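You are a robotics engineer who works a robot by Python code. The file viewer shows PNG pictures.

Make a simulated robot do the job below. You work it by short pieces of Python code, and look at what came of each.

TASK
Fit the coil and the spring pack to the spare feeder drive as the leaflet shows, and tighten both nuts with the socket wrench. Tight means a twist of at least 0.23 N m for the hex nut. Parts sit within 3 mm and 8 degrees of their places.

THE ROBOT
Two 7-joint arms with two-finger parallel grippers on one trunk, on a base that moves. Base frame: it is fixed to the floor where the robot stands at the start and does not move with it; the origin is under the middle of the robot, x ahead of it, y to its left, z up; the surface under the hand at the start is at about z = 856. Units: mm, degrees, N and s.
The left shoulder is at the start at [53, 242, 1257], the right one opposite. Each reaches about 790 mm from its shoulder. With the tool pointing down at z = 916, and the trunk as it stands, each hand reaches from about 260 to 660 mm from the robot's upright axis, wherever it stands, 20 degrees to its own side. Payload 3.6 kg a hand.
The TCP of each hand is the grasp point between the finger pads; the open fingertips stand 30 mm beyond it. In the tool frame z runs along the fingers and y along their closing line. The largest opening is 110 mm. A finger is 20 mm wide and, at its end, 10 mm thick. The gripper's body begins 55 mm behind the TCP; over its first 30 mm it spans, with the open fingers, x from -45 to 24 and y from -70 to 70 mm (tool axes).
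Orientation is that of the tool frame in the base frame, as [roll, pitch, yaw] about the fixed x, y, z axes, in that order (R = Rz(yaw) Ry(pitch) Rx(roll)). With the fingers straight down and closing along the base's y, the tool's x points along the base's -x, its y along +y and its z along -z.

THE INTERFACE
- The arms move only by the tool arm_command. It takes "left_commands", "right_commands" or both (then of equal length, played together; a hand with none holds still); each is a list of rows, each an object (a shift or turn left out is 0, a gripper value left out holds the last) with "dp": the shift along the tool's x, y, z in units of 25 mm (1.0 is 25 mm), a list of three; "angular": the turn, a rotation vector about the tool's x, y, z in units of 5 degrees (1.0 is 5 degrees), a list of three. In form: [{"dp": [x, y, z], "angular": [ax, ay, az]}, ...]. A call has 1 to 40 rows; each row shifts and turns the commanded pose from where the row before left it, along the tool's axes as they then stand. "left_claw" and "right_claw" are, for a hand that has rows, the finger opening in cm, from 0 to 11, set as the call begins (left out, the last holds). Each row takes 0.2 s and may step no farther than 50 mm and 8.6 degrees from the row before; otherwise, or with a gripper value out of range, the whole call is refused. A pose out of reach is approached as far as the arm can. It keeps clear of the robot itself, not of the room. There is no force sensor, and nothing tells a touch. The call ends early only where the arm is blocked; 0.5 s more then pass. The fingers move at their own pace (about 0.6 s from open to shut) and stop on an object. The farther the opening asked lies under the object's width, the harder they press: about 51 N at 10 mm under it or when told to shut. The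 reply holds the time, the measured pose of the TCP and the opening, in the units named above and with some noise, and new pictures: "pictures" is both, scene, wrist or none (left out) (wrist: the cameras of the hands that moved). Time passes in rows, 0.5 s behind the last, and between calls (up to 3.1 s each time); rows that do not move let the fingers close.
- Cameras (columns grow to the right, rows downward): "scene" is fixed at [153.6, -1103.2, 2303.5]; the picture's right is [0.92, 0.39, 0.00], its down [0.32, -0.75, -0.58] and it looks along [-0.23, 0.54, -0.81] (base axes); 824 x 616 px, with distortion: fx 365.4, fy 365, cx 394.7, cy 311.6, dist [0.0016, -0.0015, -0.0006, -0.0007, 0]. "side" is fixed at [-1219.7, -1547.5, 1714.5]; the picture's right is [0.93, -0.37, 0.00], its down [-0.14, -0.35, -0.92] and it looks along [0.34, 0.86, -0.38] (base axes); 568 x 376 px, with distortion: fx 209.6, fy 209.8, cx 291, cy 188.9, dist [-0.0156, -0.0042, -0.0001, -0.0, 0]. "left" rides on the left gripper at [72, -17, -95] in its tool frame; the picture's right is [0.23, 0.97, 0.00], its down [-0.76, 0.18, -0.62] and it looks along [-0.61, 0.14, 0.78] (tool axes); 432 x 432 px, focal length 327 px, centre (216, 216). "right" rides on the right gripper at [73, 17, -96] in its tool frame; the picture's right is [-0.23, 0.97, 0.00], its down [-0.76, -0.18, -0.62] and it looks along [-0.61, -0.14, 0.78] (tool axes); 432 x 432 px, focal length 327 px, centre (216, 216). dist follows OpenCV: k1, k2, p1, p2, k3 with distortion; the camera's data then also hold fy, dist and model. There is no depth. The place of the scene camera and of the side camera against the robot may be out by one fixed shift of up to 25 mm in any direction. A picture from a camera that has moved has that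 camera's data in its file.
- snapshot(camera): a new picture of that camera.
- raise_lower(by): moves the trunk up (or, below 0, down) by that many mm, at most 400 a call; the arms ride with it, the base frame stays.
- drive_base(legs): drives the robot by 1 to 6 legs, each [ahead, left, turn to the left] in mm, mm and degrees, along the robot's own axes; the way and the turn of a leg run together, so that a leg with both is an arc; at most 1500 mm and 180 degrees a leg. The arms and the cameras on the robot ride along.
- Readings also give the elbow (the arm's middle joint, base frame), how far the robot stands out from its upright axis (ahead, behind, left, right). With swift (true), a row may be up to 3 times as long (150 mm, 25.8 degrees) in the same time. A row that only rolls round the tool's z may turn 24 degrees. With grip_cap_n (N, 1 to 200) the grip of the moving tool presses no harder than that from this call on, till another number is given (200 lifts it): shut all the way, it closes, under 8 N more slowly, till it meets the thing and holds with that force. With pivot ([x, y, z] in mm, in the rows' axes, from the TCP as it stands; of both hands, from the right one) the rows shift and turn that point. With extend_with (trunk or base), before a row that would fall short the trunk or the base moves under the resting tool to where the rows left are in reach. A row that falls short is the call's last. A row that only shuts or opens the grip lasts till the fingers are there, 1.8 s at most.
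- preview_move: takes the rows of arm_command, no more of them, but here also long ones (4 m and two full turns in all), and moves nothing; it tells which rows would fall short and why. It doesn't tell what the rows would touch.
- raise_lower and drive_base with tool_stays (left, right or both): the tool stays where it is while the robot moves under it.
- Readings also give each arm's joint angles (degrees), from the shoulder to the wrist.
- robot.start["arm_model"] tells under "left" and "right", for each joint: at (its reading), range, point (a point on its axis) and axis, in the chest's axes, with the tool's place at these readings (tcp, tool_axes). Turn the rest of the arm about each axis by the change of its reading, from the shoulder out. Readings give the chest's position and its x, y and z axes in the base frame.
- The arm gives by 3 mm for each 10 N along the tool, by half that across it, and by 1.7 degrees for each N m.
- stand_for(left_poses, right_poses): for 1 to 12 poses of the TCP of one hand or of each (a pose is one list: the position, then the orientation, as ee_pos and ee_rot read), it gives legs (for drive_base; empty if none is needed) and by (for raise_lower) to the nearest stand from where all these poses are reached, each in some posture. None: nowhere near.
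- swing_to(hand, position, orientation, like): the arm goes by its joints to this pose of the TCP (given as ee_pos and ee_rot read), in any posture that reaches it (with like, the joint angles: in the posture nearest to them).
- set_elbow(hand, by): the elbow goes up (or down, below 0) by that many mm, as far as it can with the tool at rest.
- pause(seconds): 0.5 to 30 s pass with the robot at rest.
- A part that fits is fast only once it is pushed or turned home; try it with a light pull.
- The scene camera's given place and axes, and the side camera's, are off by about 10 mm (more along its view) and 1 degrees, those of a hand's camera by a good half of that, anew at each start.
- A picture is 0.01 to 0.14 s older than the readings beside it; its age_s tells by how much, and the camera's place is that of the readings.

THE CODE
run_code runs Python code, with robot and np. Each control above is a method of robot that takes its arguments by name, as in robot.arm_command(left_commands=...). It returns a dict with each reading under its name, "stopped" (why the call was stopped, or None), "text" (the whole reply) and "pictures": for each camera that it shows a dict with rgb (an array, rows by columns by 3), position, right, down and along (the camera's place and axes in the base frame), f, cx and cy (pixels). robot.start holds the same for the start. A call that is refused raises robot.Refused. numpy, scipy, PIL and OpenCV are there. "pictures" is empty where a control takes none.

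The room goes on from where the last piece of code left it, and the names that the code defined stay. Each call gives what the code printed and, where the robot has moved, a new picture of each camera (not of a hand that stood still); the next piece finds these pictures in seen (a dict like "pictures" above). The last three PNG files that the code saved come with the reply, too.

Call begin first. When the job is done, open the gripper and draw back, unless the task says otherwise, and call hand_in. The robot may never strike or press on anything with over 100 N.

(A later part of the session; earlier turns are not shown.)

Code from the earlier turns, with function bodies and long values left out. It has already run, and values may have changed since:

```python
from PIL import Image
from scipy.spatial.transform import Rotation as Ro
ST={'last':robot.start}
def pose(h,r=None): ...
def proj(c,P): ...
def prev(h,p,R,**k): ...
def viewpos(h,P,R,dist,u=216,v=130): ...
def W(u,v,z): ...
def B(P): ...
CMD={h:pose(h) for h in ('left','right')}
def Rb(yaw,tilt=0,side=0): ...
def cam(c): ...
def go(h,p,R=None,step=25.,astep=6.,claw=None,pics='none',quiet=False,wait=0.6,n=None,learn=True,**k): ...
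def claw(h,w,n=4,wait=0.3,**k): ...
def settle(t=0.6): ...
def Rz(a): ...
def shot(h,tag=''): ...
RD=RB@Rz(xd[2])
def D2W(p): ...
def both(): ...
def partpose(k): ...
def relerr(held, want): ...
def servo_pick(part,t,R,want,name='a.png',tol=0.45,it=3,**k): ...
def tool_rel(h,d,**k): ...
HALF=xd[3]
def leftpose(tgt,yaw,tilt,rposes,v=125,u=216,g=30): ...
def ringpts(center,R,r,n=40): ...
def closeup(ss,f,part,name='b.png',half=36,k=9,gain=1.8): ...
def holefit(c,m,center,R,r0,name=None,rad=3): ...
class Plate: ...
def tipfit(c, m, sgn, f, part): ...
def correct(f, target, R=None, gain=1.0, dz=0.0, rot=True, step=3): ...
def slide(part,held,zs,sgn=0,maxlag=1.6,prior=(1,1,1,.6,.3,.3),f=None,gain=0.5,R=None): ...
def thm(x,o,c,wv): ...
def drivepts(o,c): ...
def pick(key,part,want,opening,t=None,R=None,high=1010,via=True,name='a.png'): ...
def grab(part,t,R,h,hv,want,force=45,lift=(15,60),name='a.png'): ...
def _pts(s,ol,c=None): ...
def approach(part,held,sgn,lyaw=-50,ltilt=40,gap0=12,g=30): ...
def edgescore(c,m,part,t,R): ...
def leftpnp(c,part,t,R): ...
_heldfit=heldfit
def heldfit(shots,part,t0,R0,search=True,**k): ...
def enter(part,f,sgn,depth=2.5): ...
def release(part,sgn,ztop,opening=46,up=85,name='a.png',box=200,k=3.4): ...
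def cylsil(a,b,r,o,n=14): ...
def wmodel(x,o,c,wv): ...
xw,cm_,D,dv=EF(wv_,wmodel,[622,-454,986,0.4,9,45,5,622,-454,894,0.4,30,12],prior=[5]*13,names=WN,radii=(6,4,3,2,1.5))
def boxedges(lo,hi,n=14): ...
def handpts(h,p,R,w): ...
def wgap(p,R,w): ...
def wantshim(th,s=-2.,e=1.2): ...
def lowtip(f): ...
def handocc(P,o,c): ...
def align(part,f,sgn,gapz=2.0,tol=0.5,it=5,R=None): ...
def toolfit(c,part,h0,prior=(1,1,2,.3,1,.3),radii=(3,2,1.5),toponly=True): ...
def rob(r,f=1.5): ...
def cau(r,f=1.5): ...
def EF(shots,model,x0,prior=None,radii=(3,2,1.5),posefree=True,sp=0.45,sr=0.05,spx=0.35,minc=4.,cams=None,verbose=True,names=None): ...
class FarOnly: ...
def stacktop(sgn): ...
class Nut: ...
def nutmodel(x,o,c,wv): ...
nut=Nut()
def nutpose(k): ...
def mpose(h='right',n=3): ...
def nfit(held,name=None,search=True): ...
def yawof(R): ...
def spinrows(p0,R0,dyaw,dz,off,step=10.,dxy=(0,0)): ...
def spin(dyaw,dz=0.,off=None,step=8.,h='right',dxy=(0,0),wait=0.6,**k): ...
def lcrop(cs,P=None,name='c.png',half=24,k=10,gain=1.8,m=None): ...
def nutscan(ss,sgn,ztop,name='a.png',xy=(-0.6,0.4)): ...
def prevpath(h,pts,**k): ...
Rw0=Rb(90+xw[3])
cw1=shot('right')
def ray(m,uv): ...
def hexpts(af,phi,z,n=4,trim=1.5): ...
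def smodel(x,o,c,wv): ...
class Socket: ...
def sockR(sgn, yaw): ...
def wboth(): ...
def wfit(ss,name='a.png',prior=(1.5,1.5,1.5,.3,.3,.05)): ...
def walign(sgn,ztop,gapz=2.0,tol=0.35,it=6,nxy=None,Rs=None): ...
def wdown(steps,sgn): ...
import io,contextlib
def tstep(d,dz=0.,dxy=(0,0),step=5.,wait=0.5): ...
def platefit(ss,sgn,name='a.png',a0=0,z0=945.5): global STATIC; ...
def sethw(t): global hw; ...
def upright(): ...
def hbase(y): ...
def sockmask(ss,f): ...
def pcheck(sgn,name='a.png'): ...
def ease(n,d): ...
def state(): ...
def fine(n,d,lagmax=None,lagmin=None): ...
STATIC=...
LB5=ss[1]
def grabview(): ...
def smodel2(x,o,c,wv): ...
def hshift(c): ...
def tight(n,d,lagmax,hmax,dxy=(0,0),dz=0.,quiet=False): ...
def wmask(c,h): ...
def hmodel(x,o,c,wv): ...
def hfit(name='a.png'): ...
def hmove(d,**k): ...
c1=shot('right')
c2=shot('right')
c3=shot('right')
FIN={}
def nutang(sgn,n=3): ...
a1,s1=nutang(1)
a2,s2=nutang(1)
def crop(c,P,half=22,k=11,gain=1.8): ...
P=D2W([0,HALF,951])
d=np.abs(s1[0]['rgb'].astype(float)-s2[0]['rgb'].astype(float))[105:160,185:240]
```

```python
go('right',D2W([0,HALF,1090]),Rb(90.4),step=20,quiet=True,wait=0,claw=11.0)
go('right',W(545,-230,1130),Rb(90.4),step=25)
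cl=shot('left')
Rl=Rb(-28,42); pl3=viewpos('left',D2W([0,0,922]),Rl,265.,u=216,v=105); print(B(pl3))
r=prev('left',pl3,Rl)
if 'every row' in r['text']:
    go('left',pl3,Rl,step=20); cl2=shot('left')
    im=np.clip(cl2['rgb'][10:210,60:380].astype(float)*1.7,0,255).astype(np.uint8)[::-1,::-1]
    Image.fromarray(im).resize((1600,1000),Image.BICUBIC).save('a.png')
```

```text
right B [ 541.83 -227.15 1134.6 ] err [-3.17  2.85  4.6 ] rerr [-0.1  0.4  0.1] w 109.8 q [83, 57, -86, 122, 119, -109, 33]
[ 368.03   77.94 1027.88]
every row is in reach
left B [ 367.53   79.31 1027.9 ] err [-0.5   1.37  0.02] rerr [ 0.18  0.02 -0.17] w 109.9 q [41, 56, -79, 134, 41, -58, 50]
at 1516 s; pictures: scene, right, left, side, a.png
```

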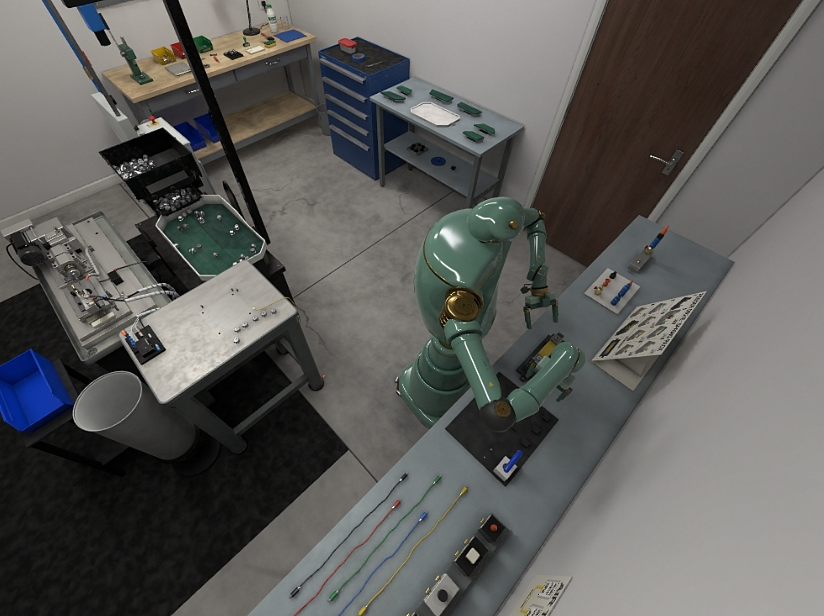

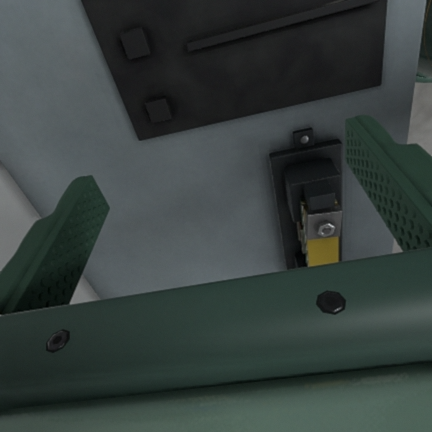

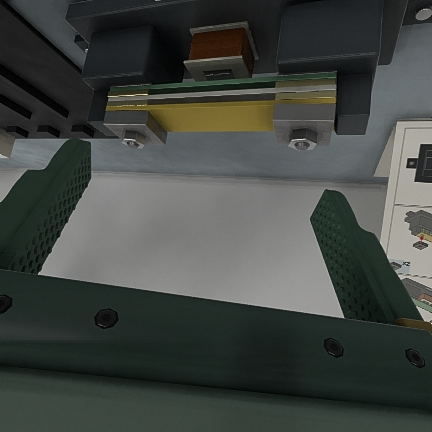

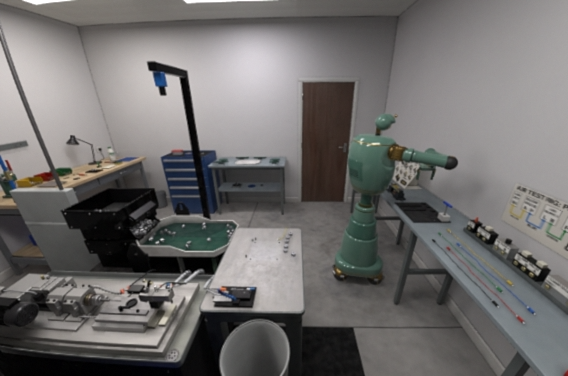

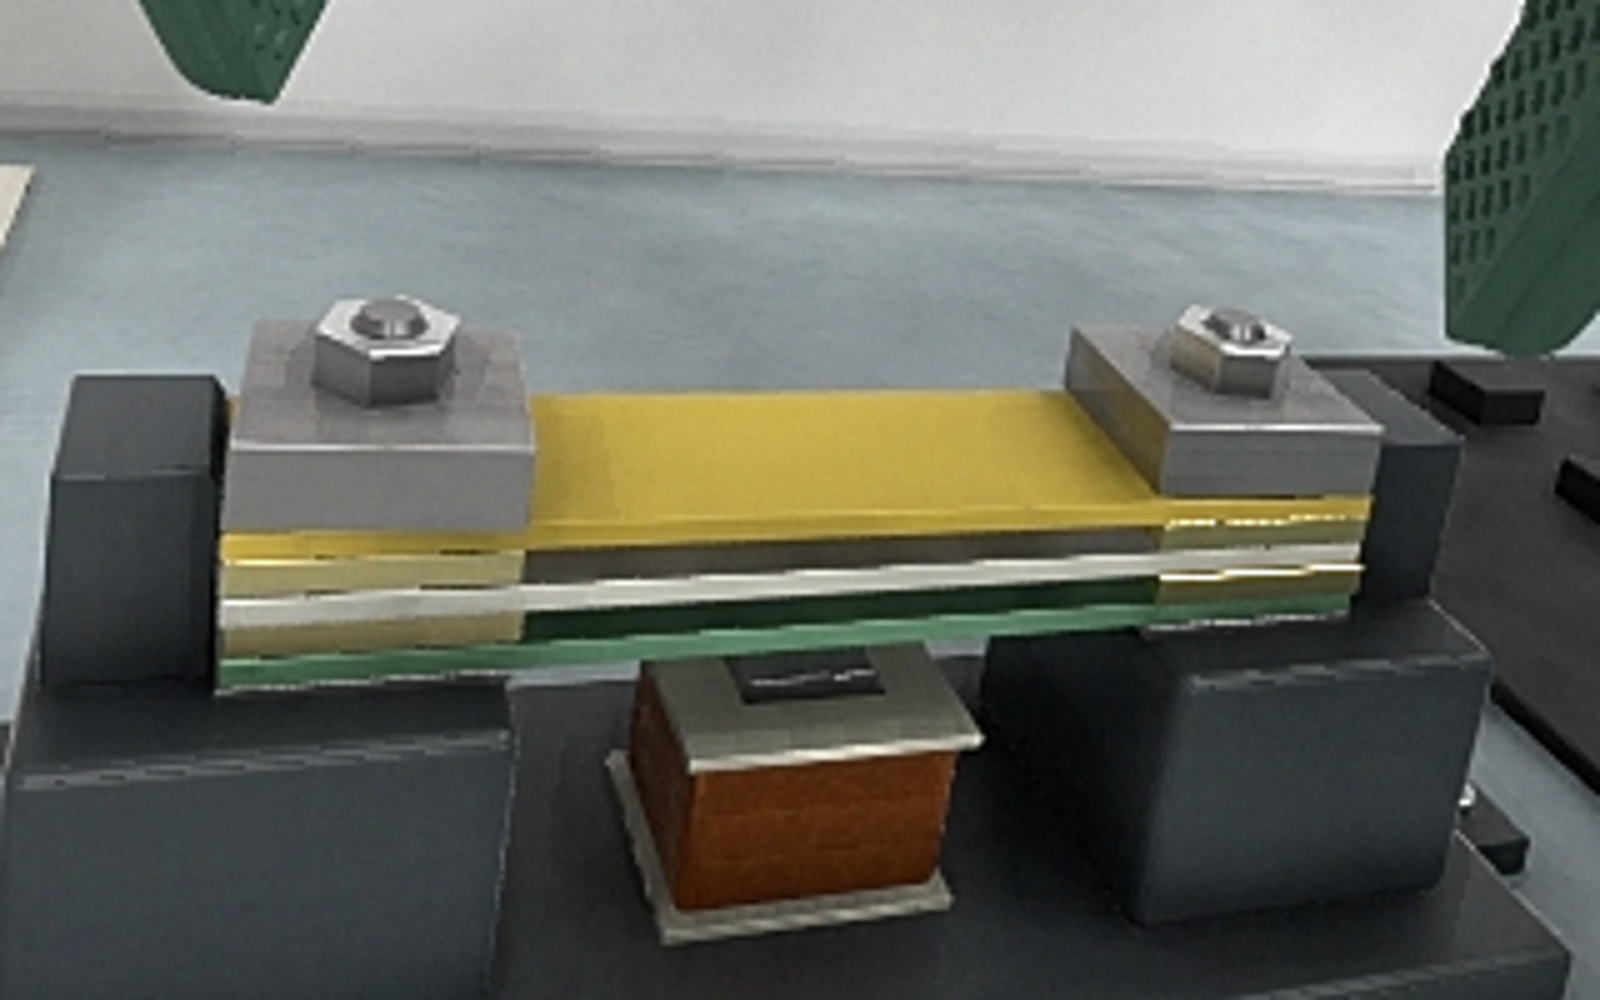

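```python
pl4=W(360,230,1110); Rl4=Rb(-45,35)
r=prev('left',pl4,Rl4)
if 'every row' in r['text']: go('left',pl4,Rl4,step=20)
print(B(pose('left')[0]),B(pose('right')[0]),ST['last']['left_grip_width'],ST['last']['right_grip_width'])
```

```text
every row is in reach
left B [ 359.97  229.93 1108.5 ] err [-0.03 -0.07 -1.5 ] rerr [-0.03 -0.26  0.12] w 109.9 q [64, 77, -78, 123, 108, -57, -14]
[ 359.97  229.93 1108.5 ] [ 541.87 -224.96 1134.5 ] 109.9 109.8
at 1519 s; pictures: scene, left, side
```

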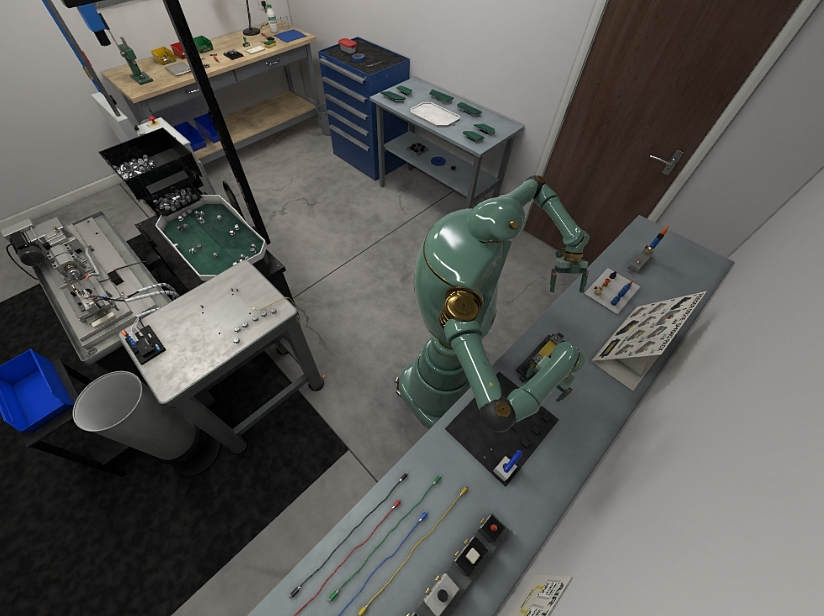

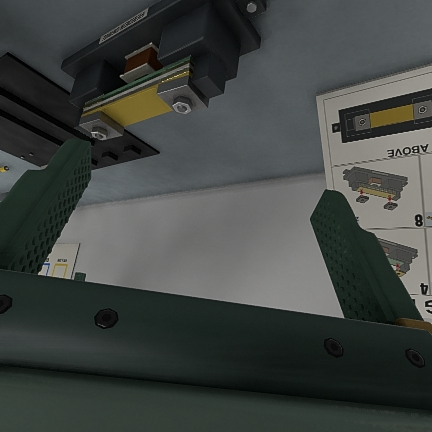

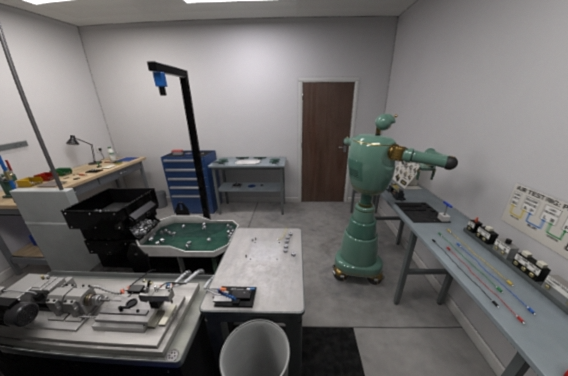

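Request:
hand_in()

```text
Handed in.
```

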